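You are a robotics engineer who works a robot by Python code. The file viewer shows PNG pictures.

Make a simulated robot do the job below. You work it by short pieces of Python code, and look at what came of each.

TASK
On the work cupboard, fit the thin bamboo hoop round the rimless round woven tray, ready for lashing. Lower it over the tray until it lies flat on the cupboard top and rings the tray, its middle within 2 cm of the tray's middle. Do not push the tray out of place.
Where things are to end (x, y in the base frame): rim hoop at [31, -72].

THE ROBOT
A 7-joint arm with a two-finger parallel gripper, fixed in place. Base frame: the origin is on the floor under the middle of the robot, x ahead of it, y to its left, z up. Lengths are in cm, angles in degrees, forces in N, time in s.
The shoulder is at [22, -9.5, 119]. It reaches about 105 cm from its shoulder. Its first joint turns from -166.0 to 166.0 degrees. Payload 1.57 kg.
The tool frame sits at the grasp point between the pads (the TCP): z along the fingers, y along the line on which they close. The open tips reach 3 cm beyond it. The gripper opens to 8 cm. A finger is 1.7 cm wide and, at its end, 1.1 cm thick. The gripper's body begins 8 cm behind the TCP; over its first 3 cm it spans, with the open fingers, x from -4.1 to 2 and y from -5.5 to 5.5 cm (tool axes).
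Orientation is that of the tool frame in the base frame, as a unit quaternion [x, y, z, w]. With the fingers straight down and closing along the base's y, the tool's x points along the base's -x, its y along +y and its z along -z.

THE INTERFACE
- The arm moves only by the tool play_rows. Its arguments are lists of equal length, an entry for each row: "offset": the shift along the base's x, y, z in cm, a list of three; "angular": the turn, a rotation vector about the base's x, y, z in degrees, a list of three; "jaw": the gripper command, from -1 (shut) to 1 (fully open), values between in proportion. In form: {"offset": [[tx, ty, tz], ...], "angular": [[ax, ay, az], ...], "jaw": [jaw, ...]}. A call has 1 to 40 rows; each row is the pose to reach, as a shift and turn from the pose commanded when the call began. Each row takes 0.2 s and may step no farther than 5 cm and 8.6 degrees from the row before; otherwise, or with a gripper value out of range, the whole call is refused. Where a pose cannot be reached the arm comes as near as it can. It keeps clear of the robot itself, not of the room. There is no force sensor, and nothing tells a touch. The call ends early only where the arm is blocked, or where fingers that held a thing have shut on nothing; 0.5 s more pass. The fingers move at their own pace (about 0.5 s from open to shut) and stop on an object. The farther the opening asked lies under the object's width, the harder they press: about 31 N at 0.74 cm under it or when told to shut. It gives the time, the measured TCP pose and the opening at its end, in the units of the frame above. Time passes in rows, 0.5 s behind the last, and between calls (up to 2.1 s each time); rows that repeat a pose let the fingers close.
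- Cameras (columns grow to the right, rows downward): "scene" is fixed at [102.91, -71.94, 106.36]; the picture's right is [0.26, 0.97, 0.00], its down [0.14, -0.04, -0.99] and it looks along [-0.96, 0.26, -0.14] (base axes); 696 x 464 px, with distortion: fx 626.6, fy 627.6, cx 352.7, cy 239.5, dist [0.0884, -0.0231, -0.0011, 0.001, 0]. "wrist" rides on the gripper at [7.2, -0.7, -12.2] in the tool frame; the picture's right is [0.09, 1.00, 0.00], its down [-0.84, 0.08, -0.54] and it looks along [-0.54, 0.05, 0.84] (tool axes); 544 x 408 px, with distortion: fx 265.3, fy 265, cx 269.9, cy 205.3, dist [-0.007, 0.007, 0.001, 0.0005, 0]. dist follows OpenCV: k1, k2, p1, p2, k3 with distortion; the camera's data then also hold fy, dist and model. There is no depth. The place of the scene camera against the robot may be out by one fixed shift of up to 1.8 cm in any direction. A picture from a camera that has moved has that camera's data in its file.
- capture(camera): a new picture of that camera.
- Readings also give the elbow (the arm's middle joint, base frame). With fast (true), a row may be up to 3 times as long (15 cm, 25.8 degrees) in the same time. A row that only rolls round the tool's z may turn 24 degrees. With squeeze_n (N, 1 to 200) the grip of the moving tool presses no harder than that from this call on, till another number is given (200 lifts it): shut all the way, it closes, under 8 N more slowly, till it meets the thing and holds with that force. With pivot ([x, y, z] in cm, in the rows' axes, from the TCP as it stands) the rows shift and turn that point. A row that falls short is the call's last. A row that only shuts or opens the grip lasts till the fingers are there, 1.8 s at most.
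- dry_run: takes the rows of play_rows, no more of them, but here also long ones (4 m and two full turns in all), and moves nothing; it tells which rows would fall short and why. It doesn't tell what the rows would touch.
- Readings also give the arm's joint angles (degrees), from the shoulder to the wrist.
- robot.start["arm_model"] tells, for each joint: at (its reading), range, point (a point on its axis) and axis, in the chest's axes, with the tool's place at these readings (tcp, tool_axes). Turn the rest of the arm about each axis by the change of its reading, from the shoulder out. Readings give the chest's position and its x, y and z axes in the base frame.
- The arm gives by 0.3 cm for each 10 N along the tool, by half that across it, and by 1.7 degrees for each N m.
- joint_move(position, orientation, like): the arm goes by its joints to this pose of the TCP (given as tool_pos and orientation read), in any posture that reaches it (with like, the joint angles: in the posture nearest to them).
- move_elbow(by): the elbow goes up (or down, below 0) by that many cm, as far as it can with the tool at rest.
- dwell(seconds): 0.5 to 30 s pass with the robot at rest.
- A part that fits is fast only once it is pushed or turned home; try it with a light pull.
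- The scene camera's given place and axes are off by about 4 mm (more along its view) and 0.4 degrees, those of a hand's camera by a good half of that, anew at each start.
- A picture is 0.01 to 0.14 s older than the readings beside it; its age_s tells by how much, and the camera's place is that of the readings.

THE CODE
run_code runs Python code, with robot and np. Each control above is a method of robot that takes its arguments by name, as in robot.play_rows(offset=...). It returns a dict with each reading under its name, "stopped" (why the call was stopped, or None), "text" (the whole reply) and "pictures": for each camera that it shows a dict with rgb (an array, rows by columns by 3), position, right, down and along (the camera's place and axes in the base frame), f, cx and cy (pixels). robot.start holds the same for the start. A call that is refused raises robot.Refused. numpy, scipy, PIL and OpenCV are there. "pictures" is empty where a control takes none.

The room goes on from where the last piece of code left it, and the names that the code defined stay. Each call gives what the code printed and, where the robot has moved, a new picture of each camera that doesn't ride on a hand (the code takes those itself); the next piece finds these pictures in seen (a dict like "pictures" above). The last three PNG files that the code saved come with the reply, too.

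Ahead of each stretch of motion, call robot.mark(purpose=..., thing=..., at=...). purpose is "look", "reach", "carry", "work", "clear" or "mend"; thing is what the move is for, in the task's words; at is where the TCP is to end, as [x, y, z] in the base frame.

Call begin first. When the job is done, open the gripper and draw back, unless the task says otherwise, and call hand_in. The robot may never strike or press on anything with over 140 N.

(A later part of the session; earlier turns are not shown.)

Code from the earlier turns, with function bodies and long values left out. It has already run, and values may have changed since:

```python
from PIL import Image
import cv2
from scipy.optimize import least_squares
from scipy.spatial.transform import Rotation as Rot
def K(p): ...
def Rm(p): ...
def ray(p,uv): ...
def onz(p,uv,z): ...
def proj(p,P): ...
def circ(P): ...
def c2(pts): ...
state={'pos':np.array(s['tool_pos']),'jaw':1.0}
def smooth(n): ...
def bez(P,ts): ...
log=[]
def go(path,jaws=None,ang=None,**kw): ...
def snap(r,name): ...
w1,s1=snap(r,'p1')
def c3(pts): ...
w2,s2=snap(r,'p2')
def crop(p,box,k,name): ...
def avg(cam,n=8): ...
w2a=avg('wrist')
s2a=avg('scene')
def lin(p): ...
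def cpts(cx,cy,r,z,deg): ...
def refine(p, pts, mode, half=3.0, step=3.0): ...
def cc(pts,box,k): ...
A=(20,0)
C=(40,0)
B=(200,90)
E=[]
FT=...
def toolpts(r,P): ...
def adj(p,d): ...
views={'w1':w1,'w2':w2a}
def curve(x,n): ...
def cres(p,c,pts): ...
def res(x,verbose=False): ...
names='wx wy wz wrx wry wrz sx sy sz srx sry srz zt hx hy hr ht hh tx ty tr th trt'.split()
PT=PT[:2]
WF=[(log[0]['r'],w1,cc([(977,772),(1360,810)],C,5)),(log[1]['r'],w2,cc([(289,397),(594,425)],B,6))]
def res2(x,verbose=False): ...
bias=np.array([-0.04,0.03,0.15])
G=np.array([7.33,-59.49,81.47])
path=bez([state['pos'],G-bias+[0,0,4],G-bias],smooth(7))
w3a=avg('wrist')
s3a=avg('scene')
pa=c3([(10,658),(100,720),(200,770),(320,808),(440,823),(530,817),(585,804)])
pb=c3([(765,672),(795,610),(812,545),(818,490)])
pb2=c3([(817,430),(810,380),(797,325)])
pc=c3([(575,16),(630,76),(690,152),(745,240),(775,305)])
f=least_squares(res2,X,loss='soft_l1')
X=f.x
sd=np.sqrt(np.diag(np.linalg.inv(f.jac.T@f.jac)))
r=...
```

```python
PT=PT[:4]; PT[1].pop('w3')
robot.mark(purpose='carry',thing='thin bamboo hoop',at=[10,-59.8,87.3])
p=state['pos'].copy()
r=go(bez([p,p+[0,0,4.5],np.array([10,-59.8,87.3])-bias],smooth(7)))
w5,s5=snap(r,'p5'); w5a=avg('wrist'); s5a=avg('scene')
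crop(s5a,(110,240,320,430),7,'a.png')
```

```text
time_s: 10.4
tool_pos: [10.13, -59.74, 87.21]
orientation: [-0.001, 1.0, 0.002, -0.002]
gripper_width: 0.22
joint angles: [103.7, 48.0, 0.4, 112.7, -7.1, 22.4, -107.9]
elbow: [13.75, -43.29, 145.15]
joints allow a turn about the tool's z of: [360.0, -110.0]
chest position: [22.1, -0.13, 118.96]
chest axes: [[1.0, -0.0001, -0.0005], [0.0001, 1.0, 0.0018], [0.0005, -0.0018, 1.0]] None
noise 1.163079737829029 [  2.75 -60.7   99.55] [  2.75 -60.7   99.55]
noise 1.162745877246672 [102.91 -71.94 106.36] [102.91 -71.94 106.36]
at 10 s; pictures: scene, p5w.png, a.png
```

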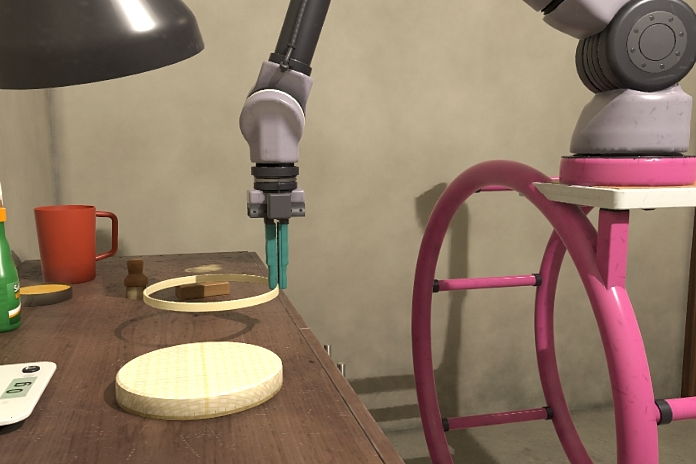

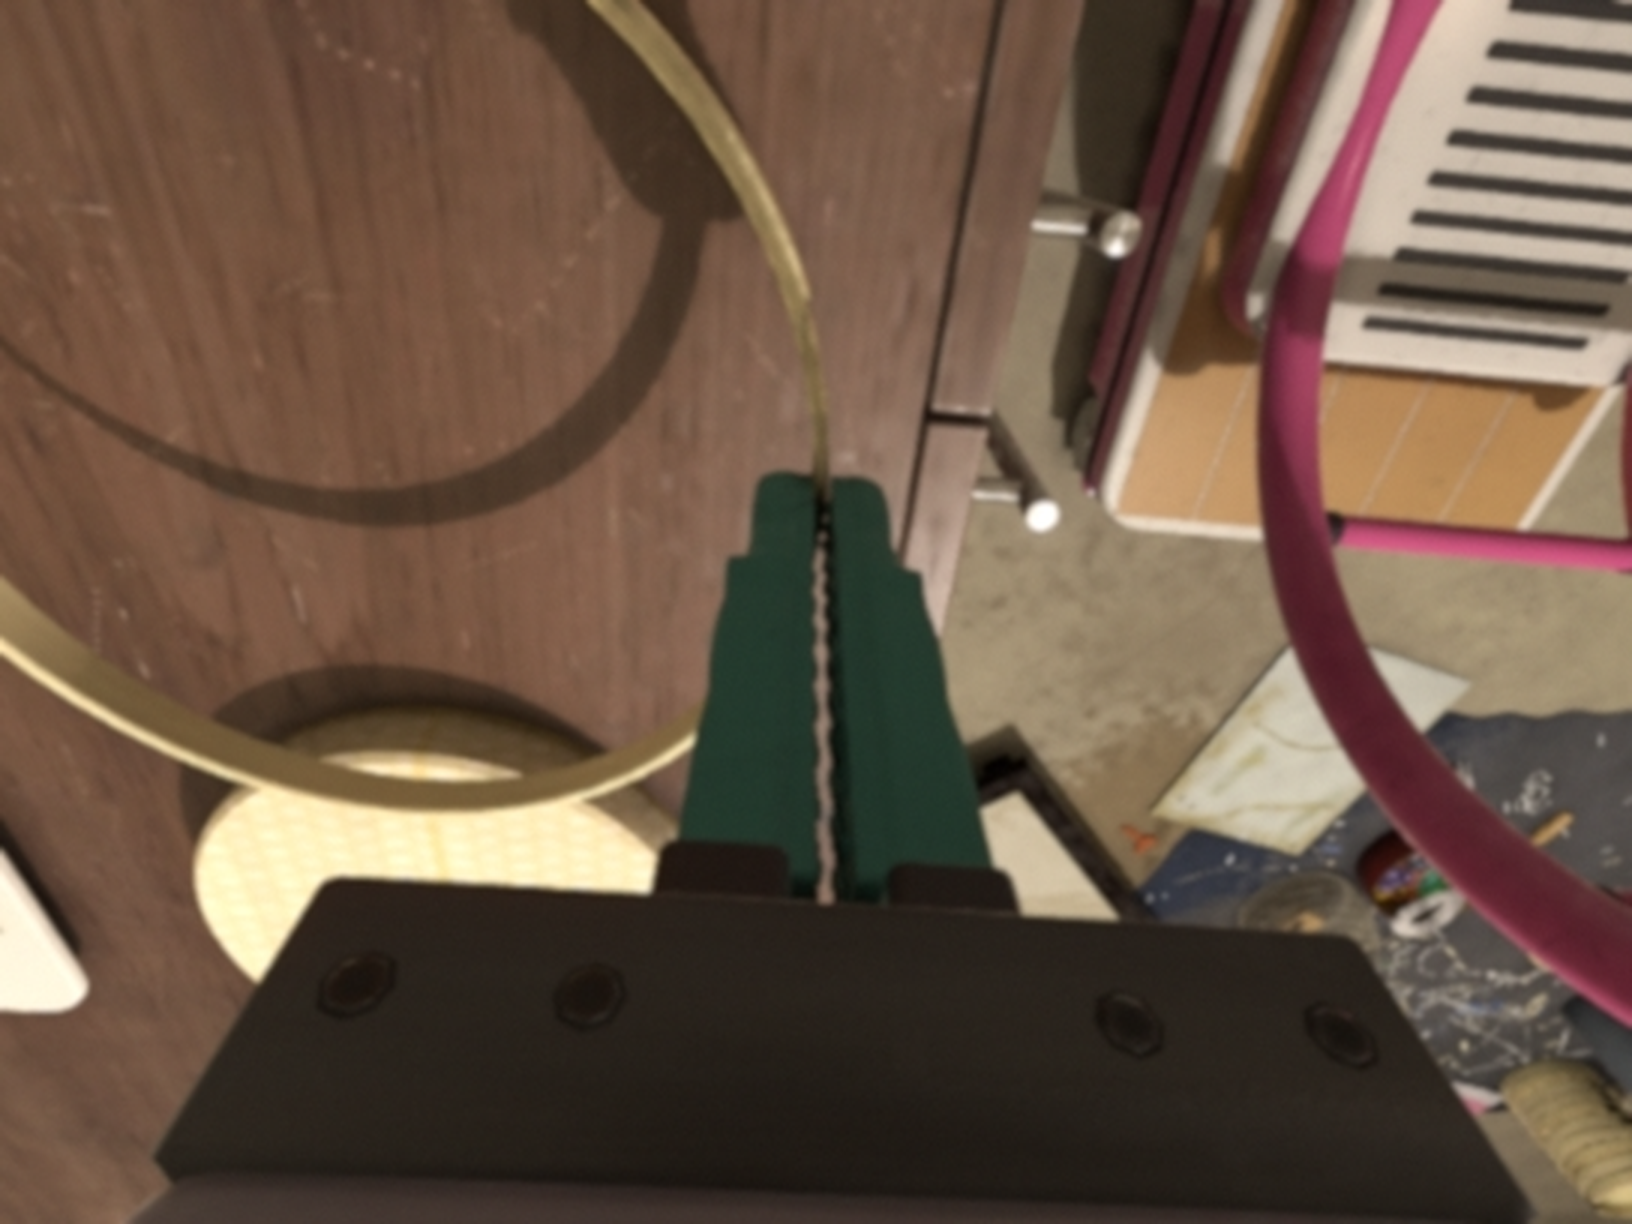

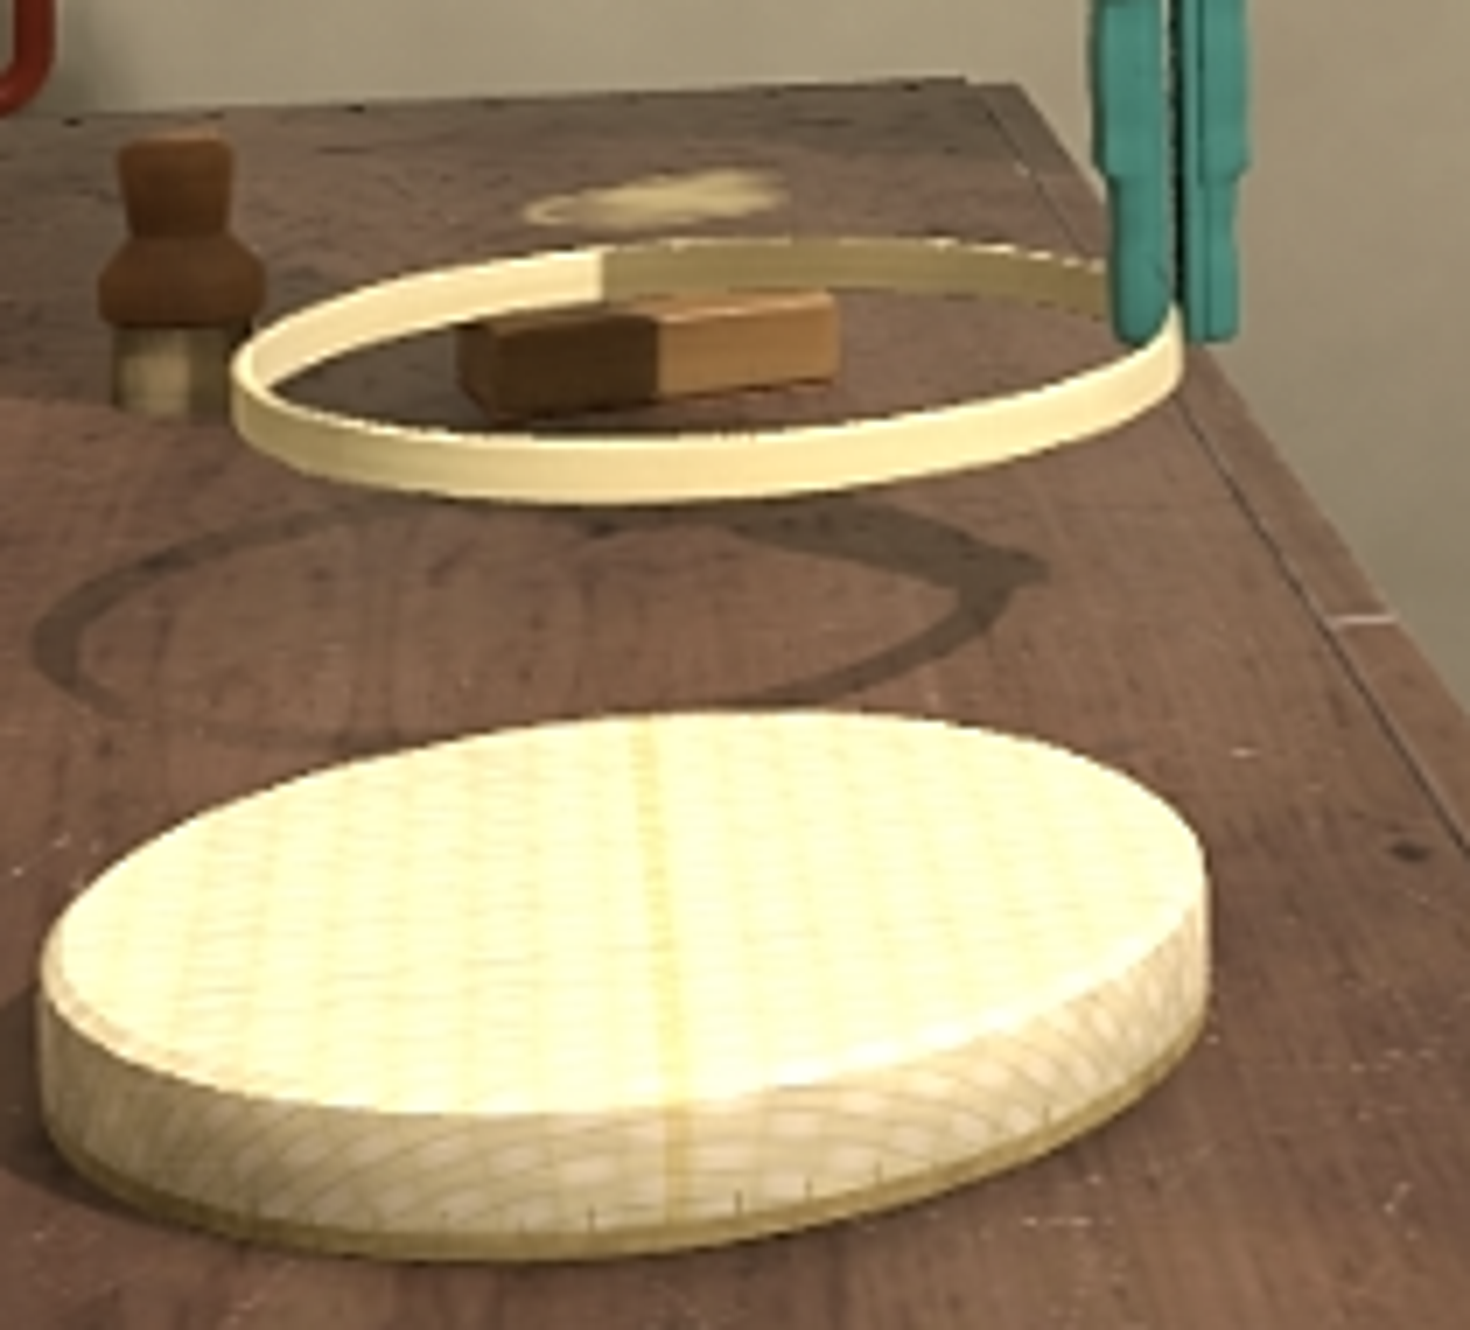

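```python
f=least_squares(res2,X,loss='soft_l1'); X=f.x
print([(n,float(round(a,2))) for n,a in zip(names+['g'],X)])
def local(p,h):
    # camera expressed in the hoop frame (origin: middle of the hoop's bottom)
    R=Rot.from_rotvec(np.radians([h[3],h[4],0])).inv(); q=dict(p)
    q['position']=R.apply(p['position']-h[:3])
    for k in('right','down','along'): q[k]=R.apply(p[k])
    return q
def hcurve(n):
    hr,ht,hh=X[15:18]
    return {'hm':(0,0,hr,hh),'ho':(0,0,hr+ht/2,hh),'hi':(0,0,hr-ht/2,hh),'hb':(0,0,hr-ht/2,0),'hob':(0,0,hr+ht/2,0)}[n]
def fithoop(obs,h0):
    def rs(h,v=False):
        o=[]
        for p,n,pts in obs:
            e=cres(local(p,h),hcurve(n),pts); o.append(e/0.3*np.sqrt(min(1,5/len(e))))
            if v: print(n,len(e),e.mean().round(2),e.std().round(2))
        return np.concatenate(o)
    f=least_squares(rs,h0,loss='soft_l1'); rs(f.x,True)
    print('hoop',f.x.round(2),np.sqrt(np.diag(np.linalg.inv(f.jac.T@f.jac))).round(2)); return f.x
W=adj(w5a,X[:6]); SC=adj(s5a,X[6:12]); D=(110,240)
obs=[(W,'ho',refine(w5a,c3([(10,660),(70,706),(140,747),(215,778)]),'edge',1.5)),
(W,'hb',refine(w5a,c3([(15,588),(70,636),(140,683),(220,722),(270,742)]),'edge',2)),
(W,'hb',refine(w5a,c3([(350,766),(400,775),(450,778),(490,777)]),'edge',2)),
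(W,'hi',refine(w5a,c3([(600,20),(650,76),(700,143),(750,228),(782,305)]),'edge',2)),
(SC,'hob',refine(s5a,cc([(260,452),(350,482),(480,500),(620,503),(800,492),(980,464),(1100,433),(1165,402)],D,7),'edge',1.5)),
(SC,'ho',refine(s5a,cc([(233,372),(250,340),(320,302),(450,267),(580,248)],D,7),'edge',1.5)),
(SC,'hi',refine(s5a,cc([(320,410),(450,432),(620,438),(800,427),(980,396),(1090,364)],D,7),'edge',1.5)),
(SC,'hb',refine(s5a,cc([(290,380),(370,345),(470,318),(580,302)],D,7),'edge',1.5))]
H5=fithoop(obs,[9.8,-69.2,83.7,0,0])
print(H5[:3]-log[-1]['r']['tool_pos'])
print('lamp base',onz(w1,c3([(200,1030)]),80))
```

```text
[('wx', -0.28), ('wy', 0.31), ('wz', 0.24), ('wrx', 0.27), ('wry', 0.75), ('wrz', -0.13), ('sx', 0.06), ('sy', 0.9), ('sz', 0.82), ('srx', -0.27), ('sry', -0.74), ('srz', -0.15), ('zt', 78.06), ('hx', 7.17), ('hy', -68.87), ('hr', 9.39), ('ht', 0.28), ('hh', 1.05), ('tx', 30.51), ('ty', -71.25), ('tr', 9.0), ('th', 2.37), ('trt', 8.96), ('g', 0.09)]
ho 6 -0.53 0.07
hb 31 0.37 0.19
hb 15 0.06 0.14
hi 28 0.07 0.15
hob 44 -0.17 0.25
ho 18 0.02 0.49
hi 37 0.35 0.16
hb 14 0.25 0.17
hoop [ 9.710e+00 -6.937e+01  8.394e+01  1.900e-01  1.000e-02] [0.01 0.01 0.01 0.1  0.09]
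[-0.42373716 -9.62952852 -3.27141511]
lamp base [[ 70.28679379 -93.28174535  80.        ]]
at 10 s; pictures: none, as the robot has not moved
```

```python
off=Rot.from_rotvec([np.radians(4),0,0]).apply([-0.40,-9.52,-3.28])
T=np.array([30.55-off[0],-71.3-off[1],85.8]); print(T)
robot.mark(purpose='carry',thing='thin bamboo hoop',at=T.round(2).tolist())
p=state['pos'].copy(); ts=smooth(11); Tc=T-[0.05,0.03,0.08]
r=go(bez([p,p+[7,-1,0.5],Tc+[-4,0,2],Tc],ts),ang=np.outer(ts,[4,0,0]))
w6,s6=snap(r,'p6'); w6a=avg('wrist'); s6a=avg('scene')
crop(s6a,(100,300,310,430),7,'a.png')
```

```text
[ 30.95       -62.03199148  85.8       ]
time_s: 13.0
tool_pos: [31.0, -61.87, 85.8]
orientation: [-0.001, 0.999, 0.036, 0.001]
gripper_width: 0.22
joint angles: [79.4, 51.6, -1.7, 106.7, -2.7, 29.7, -92.5]
elbow: [28.28, -45.73, 142.8]
joints allow a turn about the tool's z of: [340.0, -120.0]
chest position: [22.12, -0.14, 118.96]
chest axes: [[1.0, 0.0001, -0.0007], [-0.0001, 1.0, 0.0019], [0.0007, -0.0019, 1.0]] None
noise 6.324485782499643 [ 23.57 -63.78  97.84] [ 23.57 -63.78  97.84]
noise 1.1670965533792814 [102.91 -71.94 106.36] [102.91 -71.94 106.36]
at 13 s; pictures: scene, p6w.png, a.png
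```

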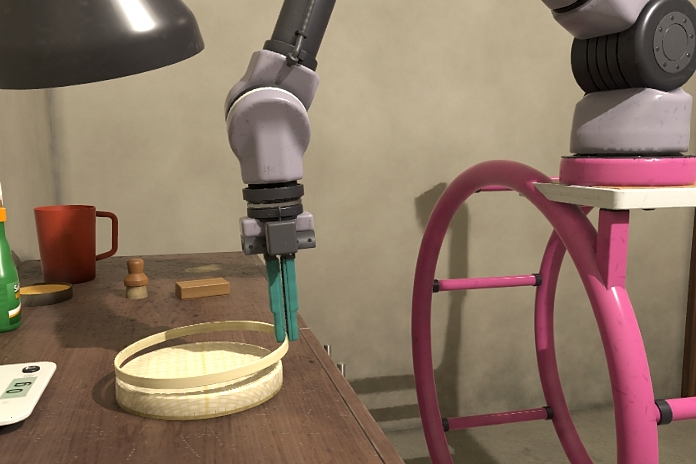

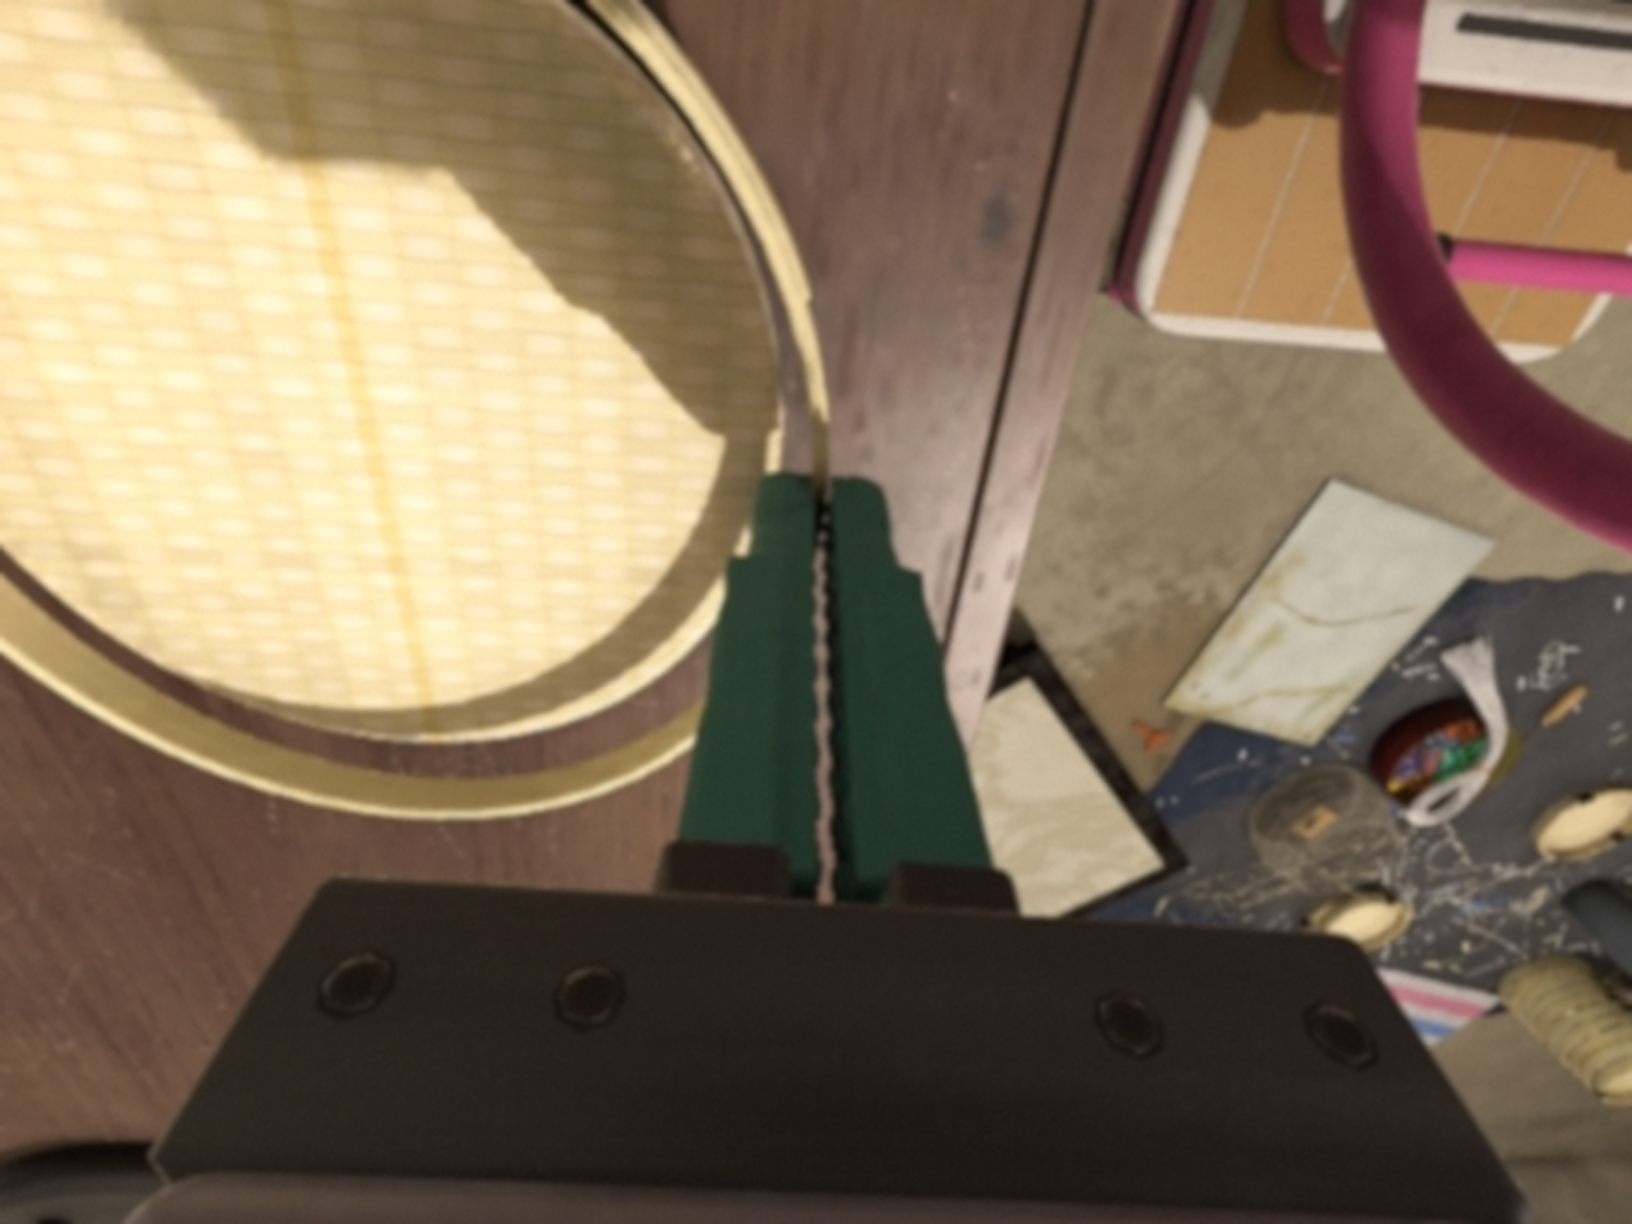

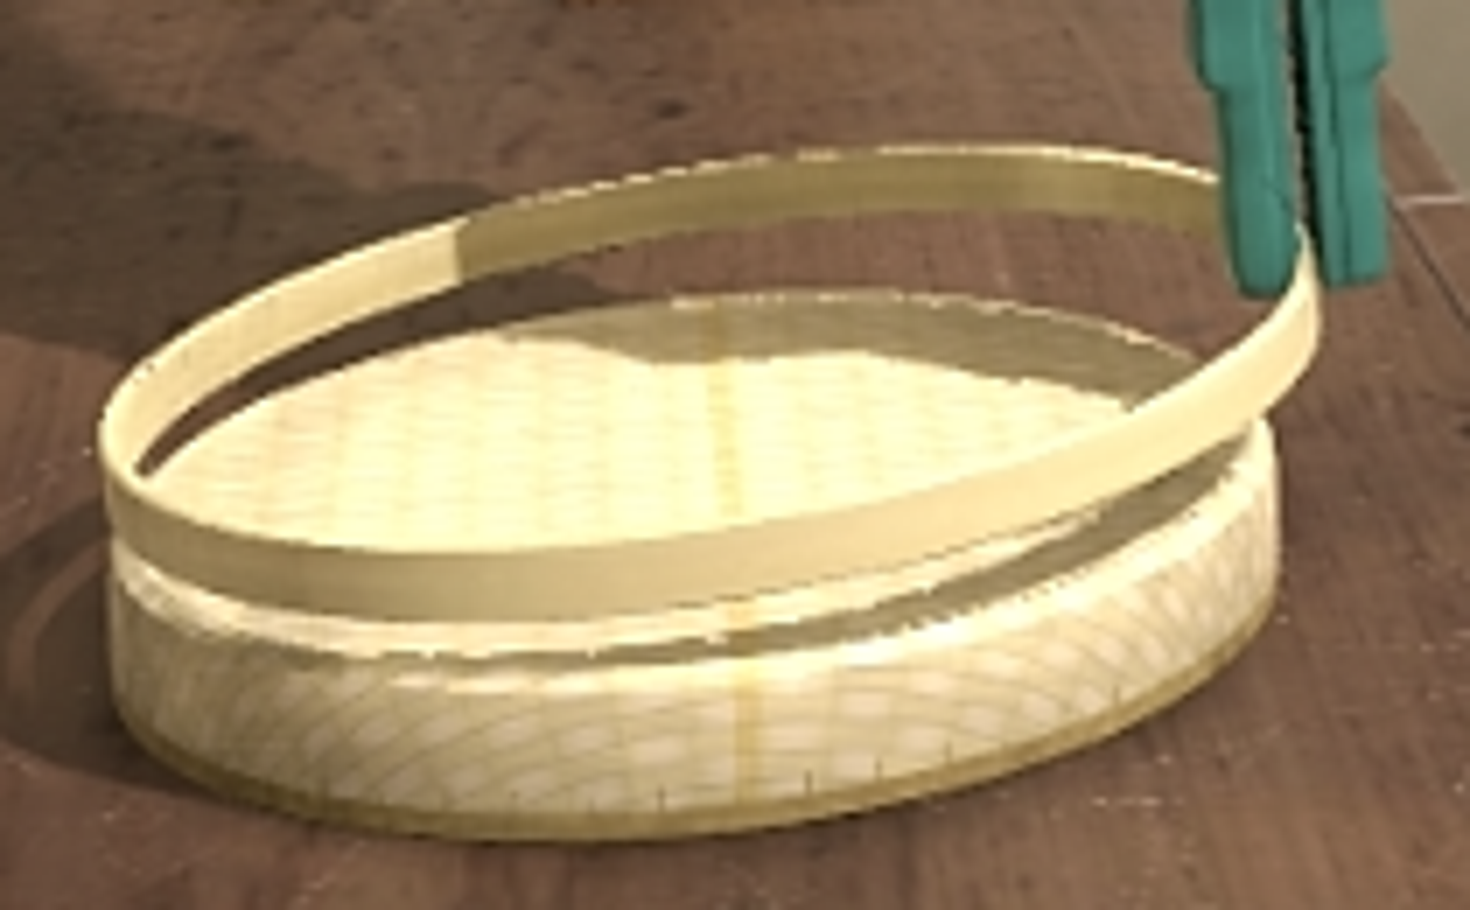

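```python
D=(100,300)
def joint(wp,sp,hw,hs,tw,h0):
    def rs(y,v=False):
        h=y[:5]; W=adj(adj(wp,X[:6]),y[5:11]); SC=adj(sp,X[6:12])
        o=[y[5:8]/0.12,y[8:11]/0.25]
        for p,lst in((W,hw),(SC,hs)):
            for n,pts in lst:
                e=cres(local(p,h),hcurve(n),pts); o.append(e/0.3*np.sqrt(min(1,5/len(e))))
                if v: print(n,len(e),e.mean().round(2),e.std().round(2))
        for pts in tw:
            e=cres(W,curve(X,'tt'),pts); o.append(e/0.3*np.sqrt(min(1,5/len(e))))
            if v: print('tray',len(e),e.mean().round(2),e.std().round(2))
        return np.concatenate(o)
    f=least_squares(rs,np.r_[h0,np.zeros(6)],loss='soft_l1'); rs(f.x,True)
    np.set_printoptions(suppress=True)
    print('fit',f.x.round(2),np.sqrt(np.diag(np.linalg.inv(f.jac.T@f.jac))).round(2))
    print('hoop - tray top',(f.x[:3]-[X[18],X[19],X[12]+X[21]]).round(2)); return f.x
hw=[('ho',refine(w6a,c3([(10,662),(70,708),(140,750),(215,782),(320,810),(440,820),(560,805),(680,752)]),'edge',1.5)),
('hb',refine(w6a,c3([(15,586),(70,634),(140,681),(220,721),(270,742),(400,774),(490,776),(600,755),(680,715)]),'edge',2)),
('hi',refine(w6a,c3([(600,20),(650,76),(700,143),(750,228),(782,305)]),'edge',1.5))]
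tw=[refine(w6a,c3([(12,557),(60,600),(120,645),(160,668)]),'edge',2),
refine(w6a,c3([(400,741),(460,742),(540,731),(620,700),(690,648)]),'edge',1.3),
refine(w6a,c3([(580,14),(640,72),(700,155),(745,250),(772,340)]),'edge',1.5)]
hs=[('ho',refine(s6a,cc([(98,440),(112,398),(170,348),(280,285),(440,222)],D,7),'edge',1.5)),
('hb',refine(s6a,cc([(170,433),(240,377),(340,323),(440,287)],D,7),'edge',1.3)),
('hm',refine(s6a,cc([(880,150),(980,148),(1100,156),(1200,176)],D,7),'ridge',1.5)),
('hob',refine(s6a,cc([(170,573),(280,607),(420,622),(560,620),(700,603)],D,7),'edge',1.5)),
('hob',refine(s6a,cc([(1275,402),(1295,382),(1310,360),(1319,335)],D,7),'edge',1.5)),
('hi',refine(s6a,cc([(1150,400),(1200,370),(1250,334),(1280,302)],D,7),'edge',1.5))]
H6=joint(w6a,s6a,hw,hs,tw,[30.6,-71.1,81.9,4,0])
SC=adj(s6a,X[6:12])
# tray side silhouettes in the scene picture
for pts in ([(111,600),(111,630),(112,660),(113,685)],[(1276,470),(1277,500),(1277,530),(1278,560)]):
    q=refine(s6a,cc(pts,D,7),'edge',1.5); d=ray(SC,q)[:,:2]; d/=np.linalg.norm(d,axis=1)[:,None]; c=X[18:20]-SC['position'][:2]
    print((d[:,0]*c[1]-d[:,1]*c[0]).round(2))
```

```text
Traceback (most recent call last):
  File "code15", line 9, in rs
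    e=cres(local(p,h),hcurve(n),pts); o.append(e/0.3*np.sqrt(min(1,5/len(e))))
  File "code8", line 65, in cres
    P=onz(p,pts,c[3]); a=np.degrees(np.arctan2(P[:,1]-c[1],P[:,0]-c[0]))
  File "code2", line 11, in onz
    d=ray(p,uv); t=(z-p['position'][2])/d[:,2]
  File "code2", line 8, in ray
    n=cv2.undistortPoints(uv,K(p),np.array(p['dist'])).reshape(-1,2)
      ~~~~~~~~~~~~~~~~~~~^^^^^^^^^^^^^^^^^^^^^^^^^^^^^
cv2.error: OpenCV(4.12.0) /io/opencv/modules/calib3d/src/undistort.dispatch.cpp:347: error: (-215:Assertion failed) CV_IS_MAT(_src) && CV_IS_MAT(_dst) && (_src->rows == 1 || _src->cols == 1) && (_dst->rows == 1 || _dst->cols == 1) && _src->cols + _src->rows - 1 == _dst->rows + _dst->cols - 1 && (CV_MAT_TYPE(_src->type) == CV_32FC2 || CV_MAT_TYPE(_src->type) == CV_64FC2) && (CV_MAT_TYPE(_dst->type) == CV_32FC2 || CV_MAT_TYPE(_dst->type) == CV_64FC2) in function 'cvUndistortPointsInternal'
at 13 s; pictures: none, as the robot has not moved
```

```python
print([len(a[1]) for a in hw+hs],[len(a) for a in tw])
hw=[a for a in hw if len(a[1])]; hs=[a for a in hs if len(a[1])]; tw=[a for a in tw if len(a)]
H6=joint(w6a,s6a,hw,hs,tw,[30.6,-71.1,81.9,4,0])
SC=adj(s6a,X[6:12])
for pts in ([(111,600),(111,630),(112,660),(113,685)],[(1276,470),(1277,500),(1277,530),(1278,560)]):
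    q=refine(s6a,cc(pts,D,7),'edge',1.5); d=ray(SC,q)[:,:2]; d/=np.linalg.norm(d,axis=1)[:,None]; c=X[18:20]-SC['position'][:2]
    print((d[:,0]*c[1]-d[:,1]*c[0]).round(2))
def overlay(p,cam,h,box,k,name):
    im=np.array(Image.fromarray(p['rgb']).crop(box).resize(((box[2]-box[0])*k,(box[3]-box[1])*k),Image.BICUBIC))
    a=np.arange(0,360,3)
    for c_,cv,col in [(local(cam,h),hcurve('ho'),(255,0,0)),(local(cam,h),hcurve('hb'),(0,160,0)),(cam,curve(X,'tt'),(0,0,255))]:
        for u in proj(c_,cpts(*cv,a)):
            u=(u-box[:2]+.5)*k-.5
            if np.abs(u).max()<5000: cv2.circle(im,(int(round(u[0])),int(round(u[1]))),2,col,-1)
    Image.fromarray(im).save(name)
overlay(w6a,adj(adj(w6a,X[:6]),H6[5:]),H6,(0,0,310,290),4,'a.png')
overlay(s6a,SC,H6,(100,300,310,430),7,'b.png')
```

```text
[38, 80, 0, 19, 14, 15, 25, 4, 7] [20, 34, 23]
ho 38 -0.24 0.34
hb 80 0.23 0.23
ho 19 -0.08 0.21
hb 14 0.09 0.09
hm 15 0.01 0.1
hob 25 -0.09 0.27
hob 4 -0.23 0.09
hi 7 0.2 0.15
tray 20 0.05 0.06
tray 34 -0.06 0.23
tray 23 0.06 0.56
fit [ 30.41 -70.89  81.69   4.31   0.09   0.21   0.04   0.19   0.48   0.16
  -0.01] [0.02 0.01 0.01 0.07 0.07 0.09 0.09 0.08 0.24 0.27 0.24]
hoop - tray top [-0.1   0.36  1.26]
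[-9.15 -9.16 -9.17 -9.14]
[9.12 9.13 9.14 9.13]
at 13 s; pictures: a.png, b.png
```

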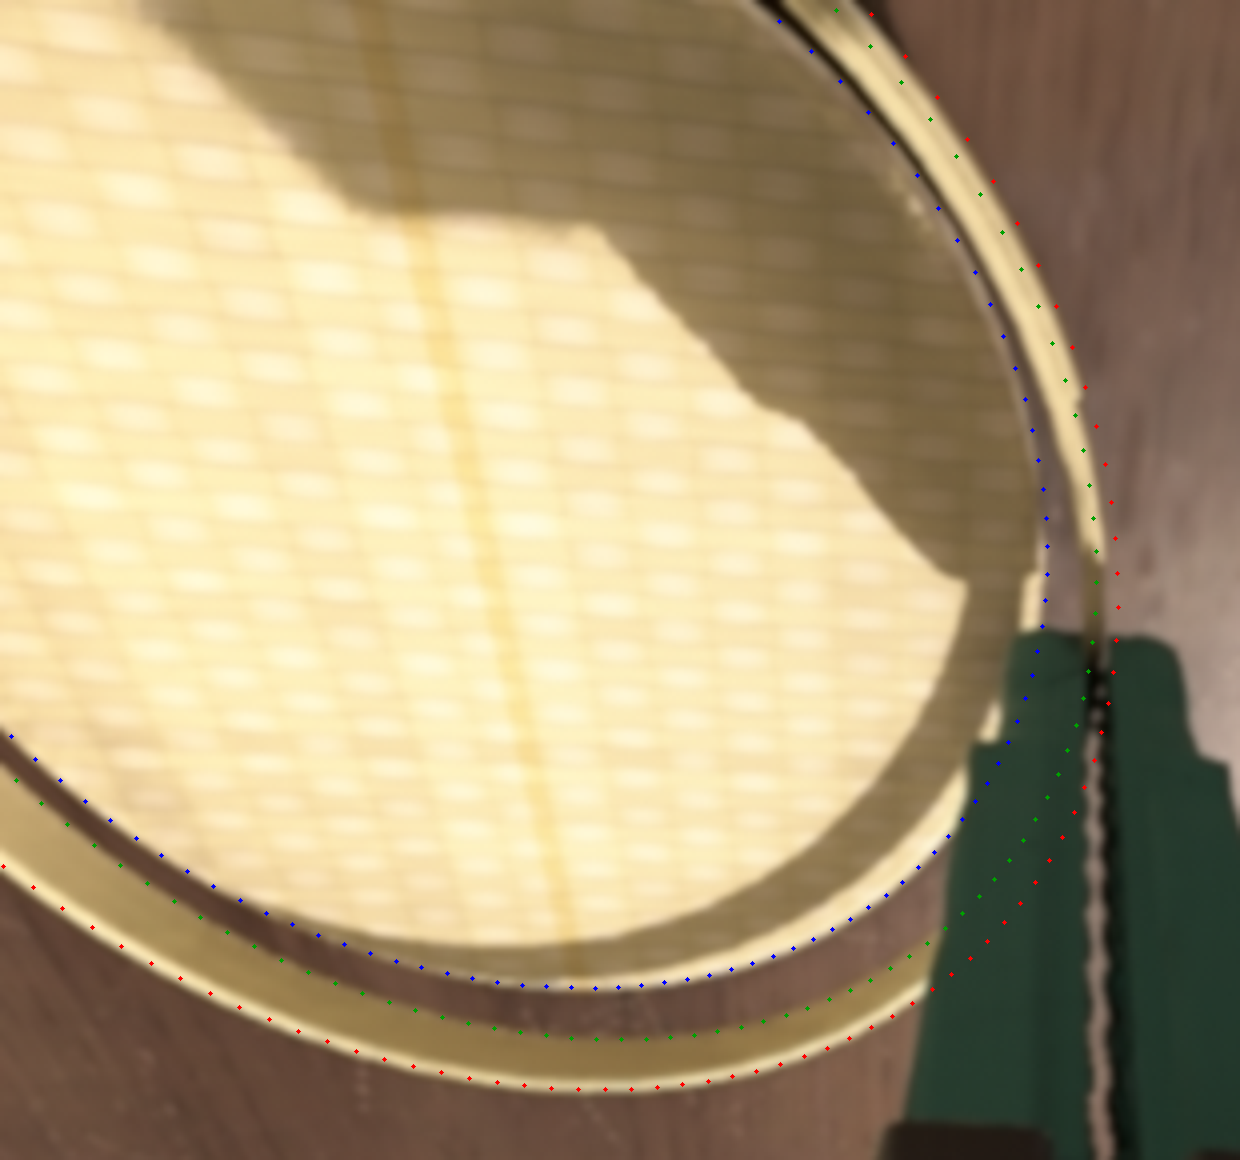

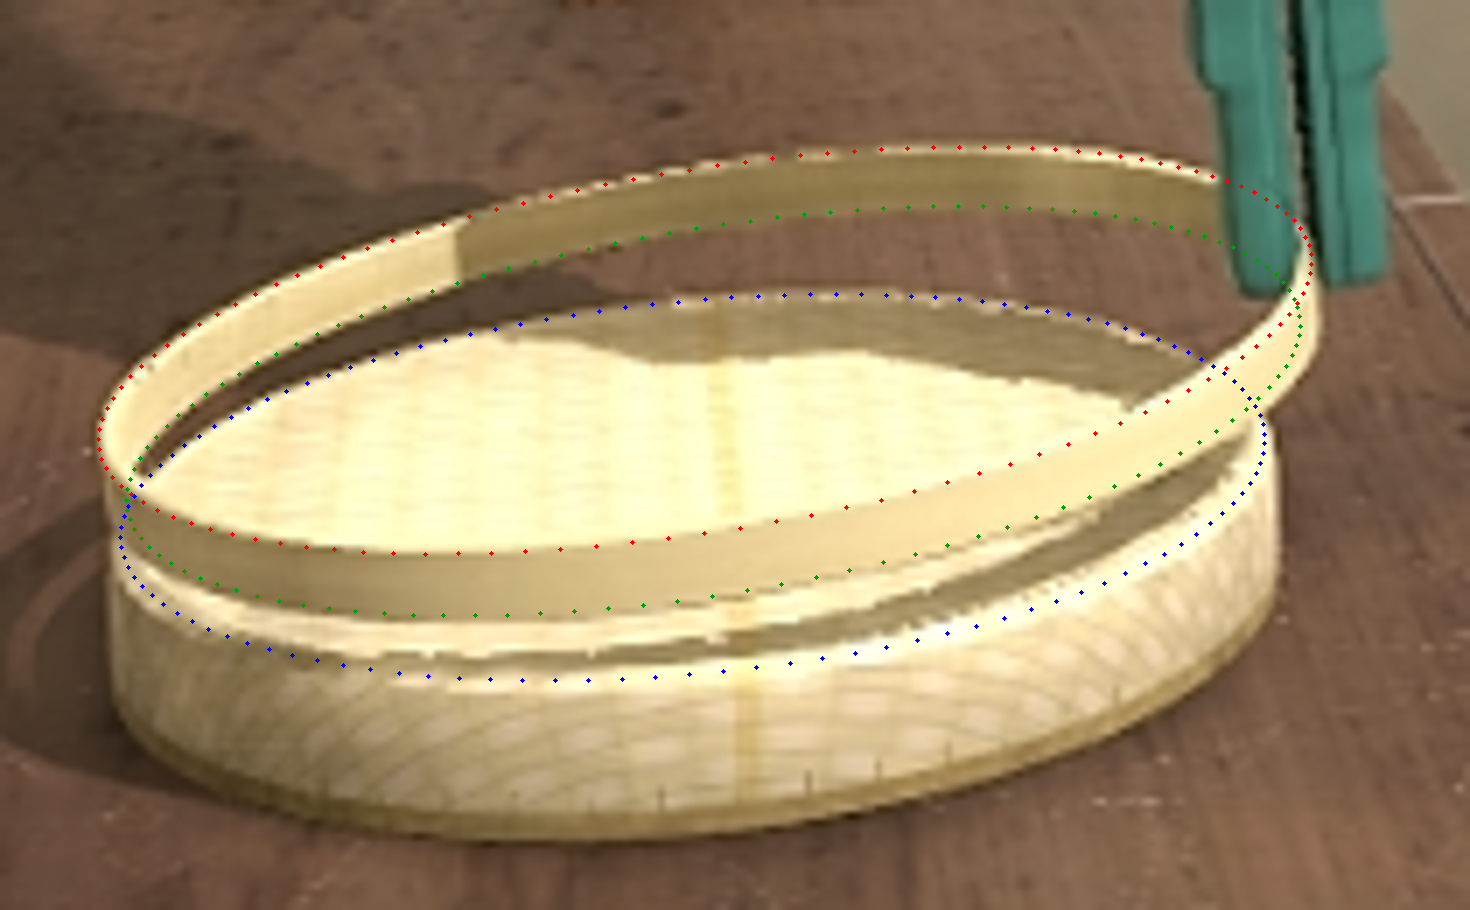

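```python
def tres(p,c,rho,pts):
    # outer silhouette of a torus (centre circle c, tube rho), in px
    d=ray(p,pts); d/=np.linalg.norm(d,axis=1)[:,None]
    P=onz(p,pts,c[3]); a0=np.arctan2(P[:,1]-c[1],P[:,0]-c[0])
    a=a0[:,None]+np.radians(np.linspace(-25,25,501))[None]
    Q=np.stack([c[0]+c[2]*np.cos(a),c[1]+c[2]*np.sin(a),np.full(a.shape,c[3])],-1)-p['position']
    t=(Q*d[:,None]).sum(-1); D2=(Q**2).sum(-1)-t**2
    i=np.clip(D2.argmin(1),1,499); k=np.arange(len(i)); y0,y1,y2=D2[k,i-1],D2[k,i],D2[k,i+1]
    m=y1-(y2-y0)**2/(8*(y0-2*y1+y2))
    return (np.sqrt(np.maximum(m,1e-9))-rho)/t[k,i]*p['f']
hw=hw[:2]+[('hi',refine(w6a,cc([(800,22),(870,102),(935,192),(1000,305),(1043,410),(1072,490)],(0,0),4),'edge',1.2)),
 ('ho',refine(w6a,cc([(1084,425),(1093,465),(1100,505),(1104,540)],(0,0),4),'edge',1.5))]
print([len(a[1]) for a in hw]); hw=[a for a in hw if len(a[1])]
sides=np.vstack([refine(s6a,cc(pts,D,7),'edge',1.5) for pts in ([(111,600),(111,630),(112,660),(113,685)],[(1276,470),(1277,500),(1277,530),(1278,560)])])
def wt(e): return e/0.3*np.sqrt(min(1,5/len(e)))
def hc(x,n):
    hr,ht,hh=x[15:18]
    return {'hm':(0,0,hr,hh),'ho':(0,0,hr+ht/2,hh),'hi':(0,0,hr-ht/2,hh),'hb':(0,0,hr-ht/2,0),'hob':(0,0,hr+ht/2,0)}[n]
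def tray_e(p,x,n,pts):
    rho=x[22]; z=x[12]+(x[21]-rho if n=='tt' else rho)
    return tres(p,(x[18],x[19],x[20]-rho,z),rho,pts)
def side_e(SC,x,pts):
    d=ray(SC,pts)[:,:2]; d/=np.linalg.norm(d,axis=1)[:,None]; c=x[18:20]-SC['position'][:2]
    return (np.abs(d[:,0]*c[1]-d[:,1]*c[0])-x[20])*8.6
def res3(y,v=False):
    x=y[:24]; h=y[24:29]; dv=y[29:].reshape(-1,6)
    cam={k:adj(adj(p,x[:6]),d) for (k,p),d in zip([('w1',w1),('w2',w2a),('w3',w3a),('w6',w6a)],dv)}; cam['s']=adj(s2a,x[6:12])
    o=[x[:3]/0.2,x[3:6]/0.25,x[6:9]/1.2,x[9:12]/0.35,[(x[22]-0.4)/0.2,x[23]/0.07],(dv/[.07,.07,.07,.17,.17,.17]).ravel()]
    def add(tag,e):
        o.append(wt(e))
        if v: print(tag,len(e),e.mean().round(2),e.std().round(2))
    for vw,n,pts in E:
        if n=='tb' and vw!='s': continue
        add((vw,n),tray_e(cam[vw],x,n,pts) if n[0]=='t' else cres(cam[vw],curve(x,n),pts))
    for d in PT:
        P=np.mean([onz(cam[k],uv,x[12])[0] for k,uv in d.items() if k!='s'],0)
        for k,uv in d.items(): o.append((proj(cam[k],P)[0]-uv)/0.5)
    for r_,uv in FT:
        g=r_['gripper_width']/2; o.append((proj(cam['s'],toolpts(r_,[[-.85,-g,3],[-.85,g,3]]))-uv).ravel()/0.8)
    for r_,w_,uv in WF:
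        g=r_['gripper_width']/2+x[23]; o.append((proj(adj(w_,x[:6]),toolpts(r_,[[.85,-g,3],[.85,g,3]]))-uv).ravel())
    for k,lst in(('w6',hw),('s',hs)):
        for n,pts in lst: add((k,'held',n),cres(local(cam[k],h),hc(x,n),pts))
    for pts in tw: add('w6 tray',tray_e(cam['w6'],x,'tt',pts))
    add('sides',side_e(cam['s'],x,sides))
    return np.concatenate(o)
y0=np.r_[X,H6[:5],np.zeros(24)]; y0[20]=9.14; y0[21]=2.42; y0[22]=0.4
f=least_squares(res3,y0,loss='soft_l1'); Y=f.x; res3(Y,True)
print([(n,float(round(a,2))) for n,a in zip(names+['g'],Y)])
print(Y[24:29].round(2),'rel',(Y[24:27]-[Y[18],Y[19],Y[12]+Y[21]]).round(2)); print(Y[29:].reshape(-1,6).round(2))
```

```text
[38, 80, 5, 9]
('w1', 'hm') 66 -0.03 0.13
('w1', 'tt') 55 -0.0 0.15
('w2', 'hm') 39 -0.01 0.1
('w2', 'hm') 28 -0.05 0.09
('w2', 'ho') 62 0.09 0.12
('w2', 'hb') 37 -0.11 0.11
('w2', 'hi') 30 0.03 0.12
('w2', 'tt') 10 -0.06 0.15
('s', 'hm') 19 0.16 0.15
('s', 'hm') 12 -0.07 0.14
('s', 'hm') 41 -0.08 0.15
('s', 'ho') 4 -0.11 0.06
('s', 'ho') 4 -0.08 0.03
('s', 'hb') 20 -0.26 0.12
('s', 'tt') 18 -0.04 0.21
('s', 'tt') 15 -0.09 0.21
('s', 'tb') 49 0.08 0.25
('w3', 'hm') 67 -0.02 0.08
('w3', 'hm') 21 -0.1 0.14
('w3', 'hm') 11 0.38 0.59
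('w3', 'hi') 38 -0.12 0.32
('w6', 'held', 'ho') 38 -0.07 0.24
('w6', 'held', 'hb') 80 0.18 0.19
('w6', 'held', 'hi') 5 0.01 0.25
('w6', 'held', 'ho') 9 -0.06 0.12
('s', 'held', 'ho') 19 0.08 0.19
('s', 'held', 'hb') 14 -0.05 0.07
('s', 'held', 'hm') 15 0.05 0.1
('s', 'held', 'hob') 25 0.0 0.24
('s', 'held', 'hob') 4 -0.03 0.07
('s', 'held', 'hi') 7 0.16 0.12
w6 tray 20 0.01 0.06
w6 tray 34 0.06 0.32
w6 tray 23 -0.02 0.55
sides 8 -0.05 0.09
[('wx', -0.12), ('wy', 0.18), ('wz', 0.27), ('wrx', -0.11), ('wry', 0.17), ('wrz', 0.03), ('sx', -0.82), ('sy', 0.83), ('sz', 0.14), ('srx', -0.31), ('sry', -0.16), ('srz', -0.03), ('zt', 77.99), ('hx', 7.16), ('hy', -68.93), ('hr', 9.43), ('ht', 0.27), ('hh', 1.1), ('tx', 30.63), ('ty', -71.57), ('tr', 9.19), ('th', 2.5), ('trt', 0.36), ('g', 0.09)]
[ 30.58 -71.19  81.69   4.17  -0.04] rel [-0.05  0.38  1.2 ]
[[-0.04 -0.    0.   -0.02 -0.   -0.09]
 [ 0.02 -0.04 -0.01 -0.01 -0.02  0.19]
 [-0.    0.04  0.1   0.05 -0.   -0.14]
 [ 0.04 -0.   -0.05 -0.01  0.26  0.14]]
at 13 s; pictures: none, as the robot has not moved
```

```python
X=Y[:24].copy()
robot.mark(purpose='carry',thing='thin bamboo hoop',at=[31.05,-62.33,84.8])
p=state['pos'].copy()
r=go(p+np.array([[0.02,-0.2,-0.1],[0.04,-0.4,-0.28],[0.05,-0.46,-0.55],[0.05,-0.46,-0.82],[0.05,-0.46,-1.0]]))
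w7,s7=snap(r,'p7'); w7a=avg('wrist'); s7a=avg('scene')
crop(s7a,(100,300,310,430),7,'a.png')
```

```text
time_s: 14.3
tool_pos: [31.01, -62.32, 84.8]
orientation: [-0.001, 0.999, 0.035, 0.001]
gripper_width: 0.22
joint angles: [79.5, 53.1, -1.6, 105.6, -2.6, 29.2, -92.4]
elbow: [28.44, -46.04, 141.94]
joints allow a turn about the tool's z of: [340.0, -120.0]
chest position: [22.12, -0.14, 118.96]
chest axes: [[1.0, 0.0, -0.0007], [0.0, 1.0, 0.0019], [0.0007, -0.0019, 1.0]] None
noise 4.3283819767148675 [ 23.37 -64.04  96.94] [ 23.37 -64.04  96.94]
noise 1.165141506099661 [102.91 -71.94 106.36] [102.91 -71.94 106.36]
at 14 s; pictures: scene, p7w.png, a.png
```

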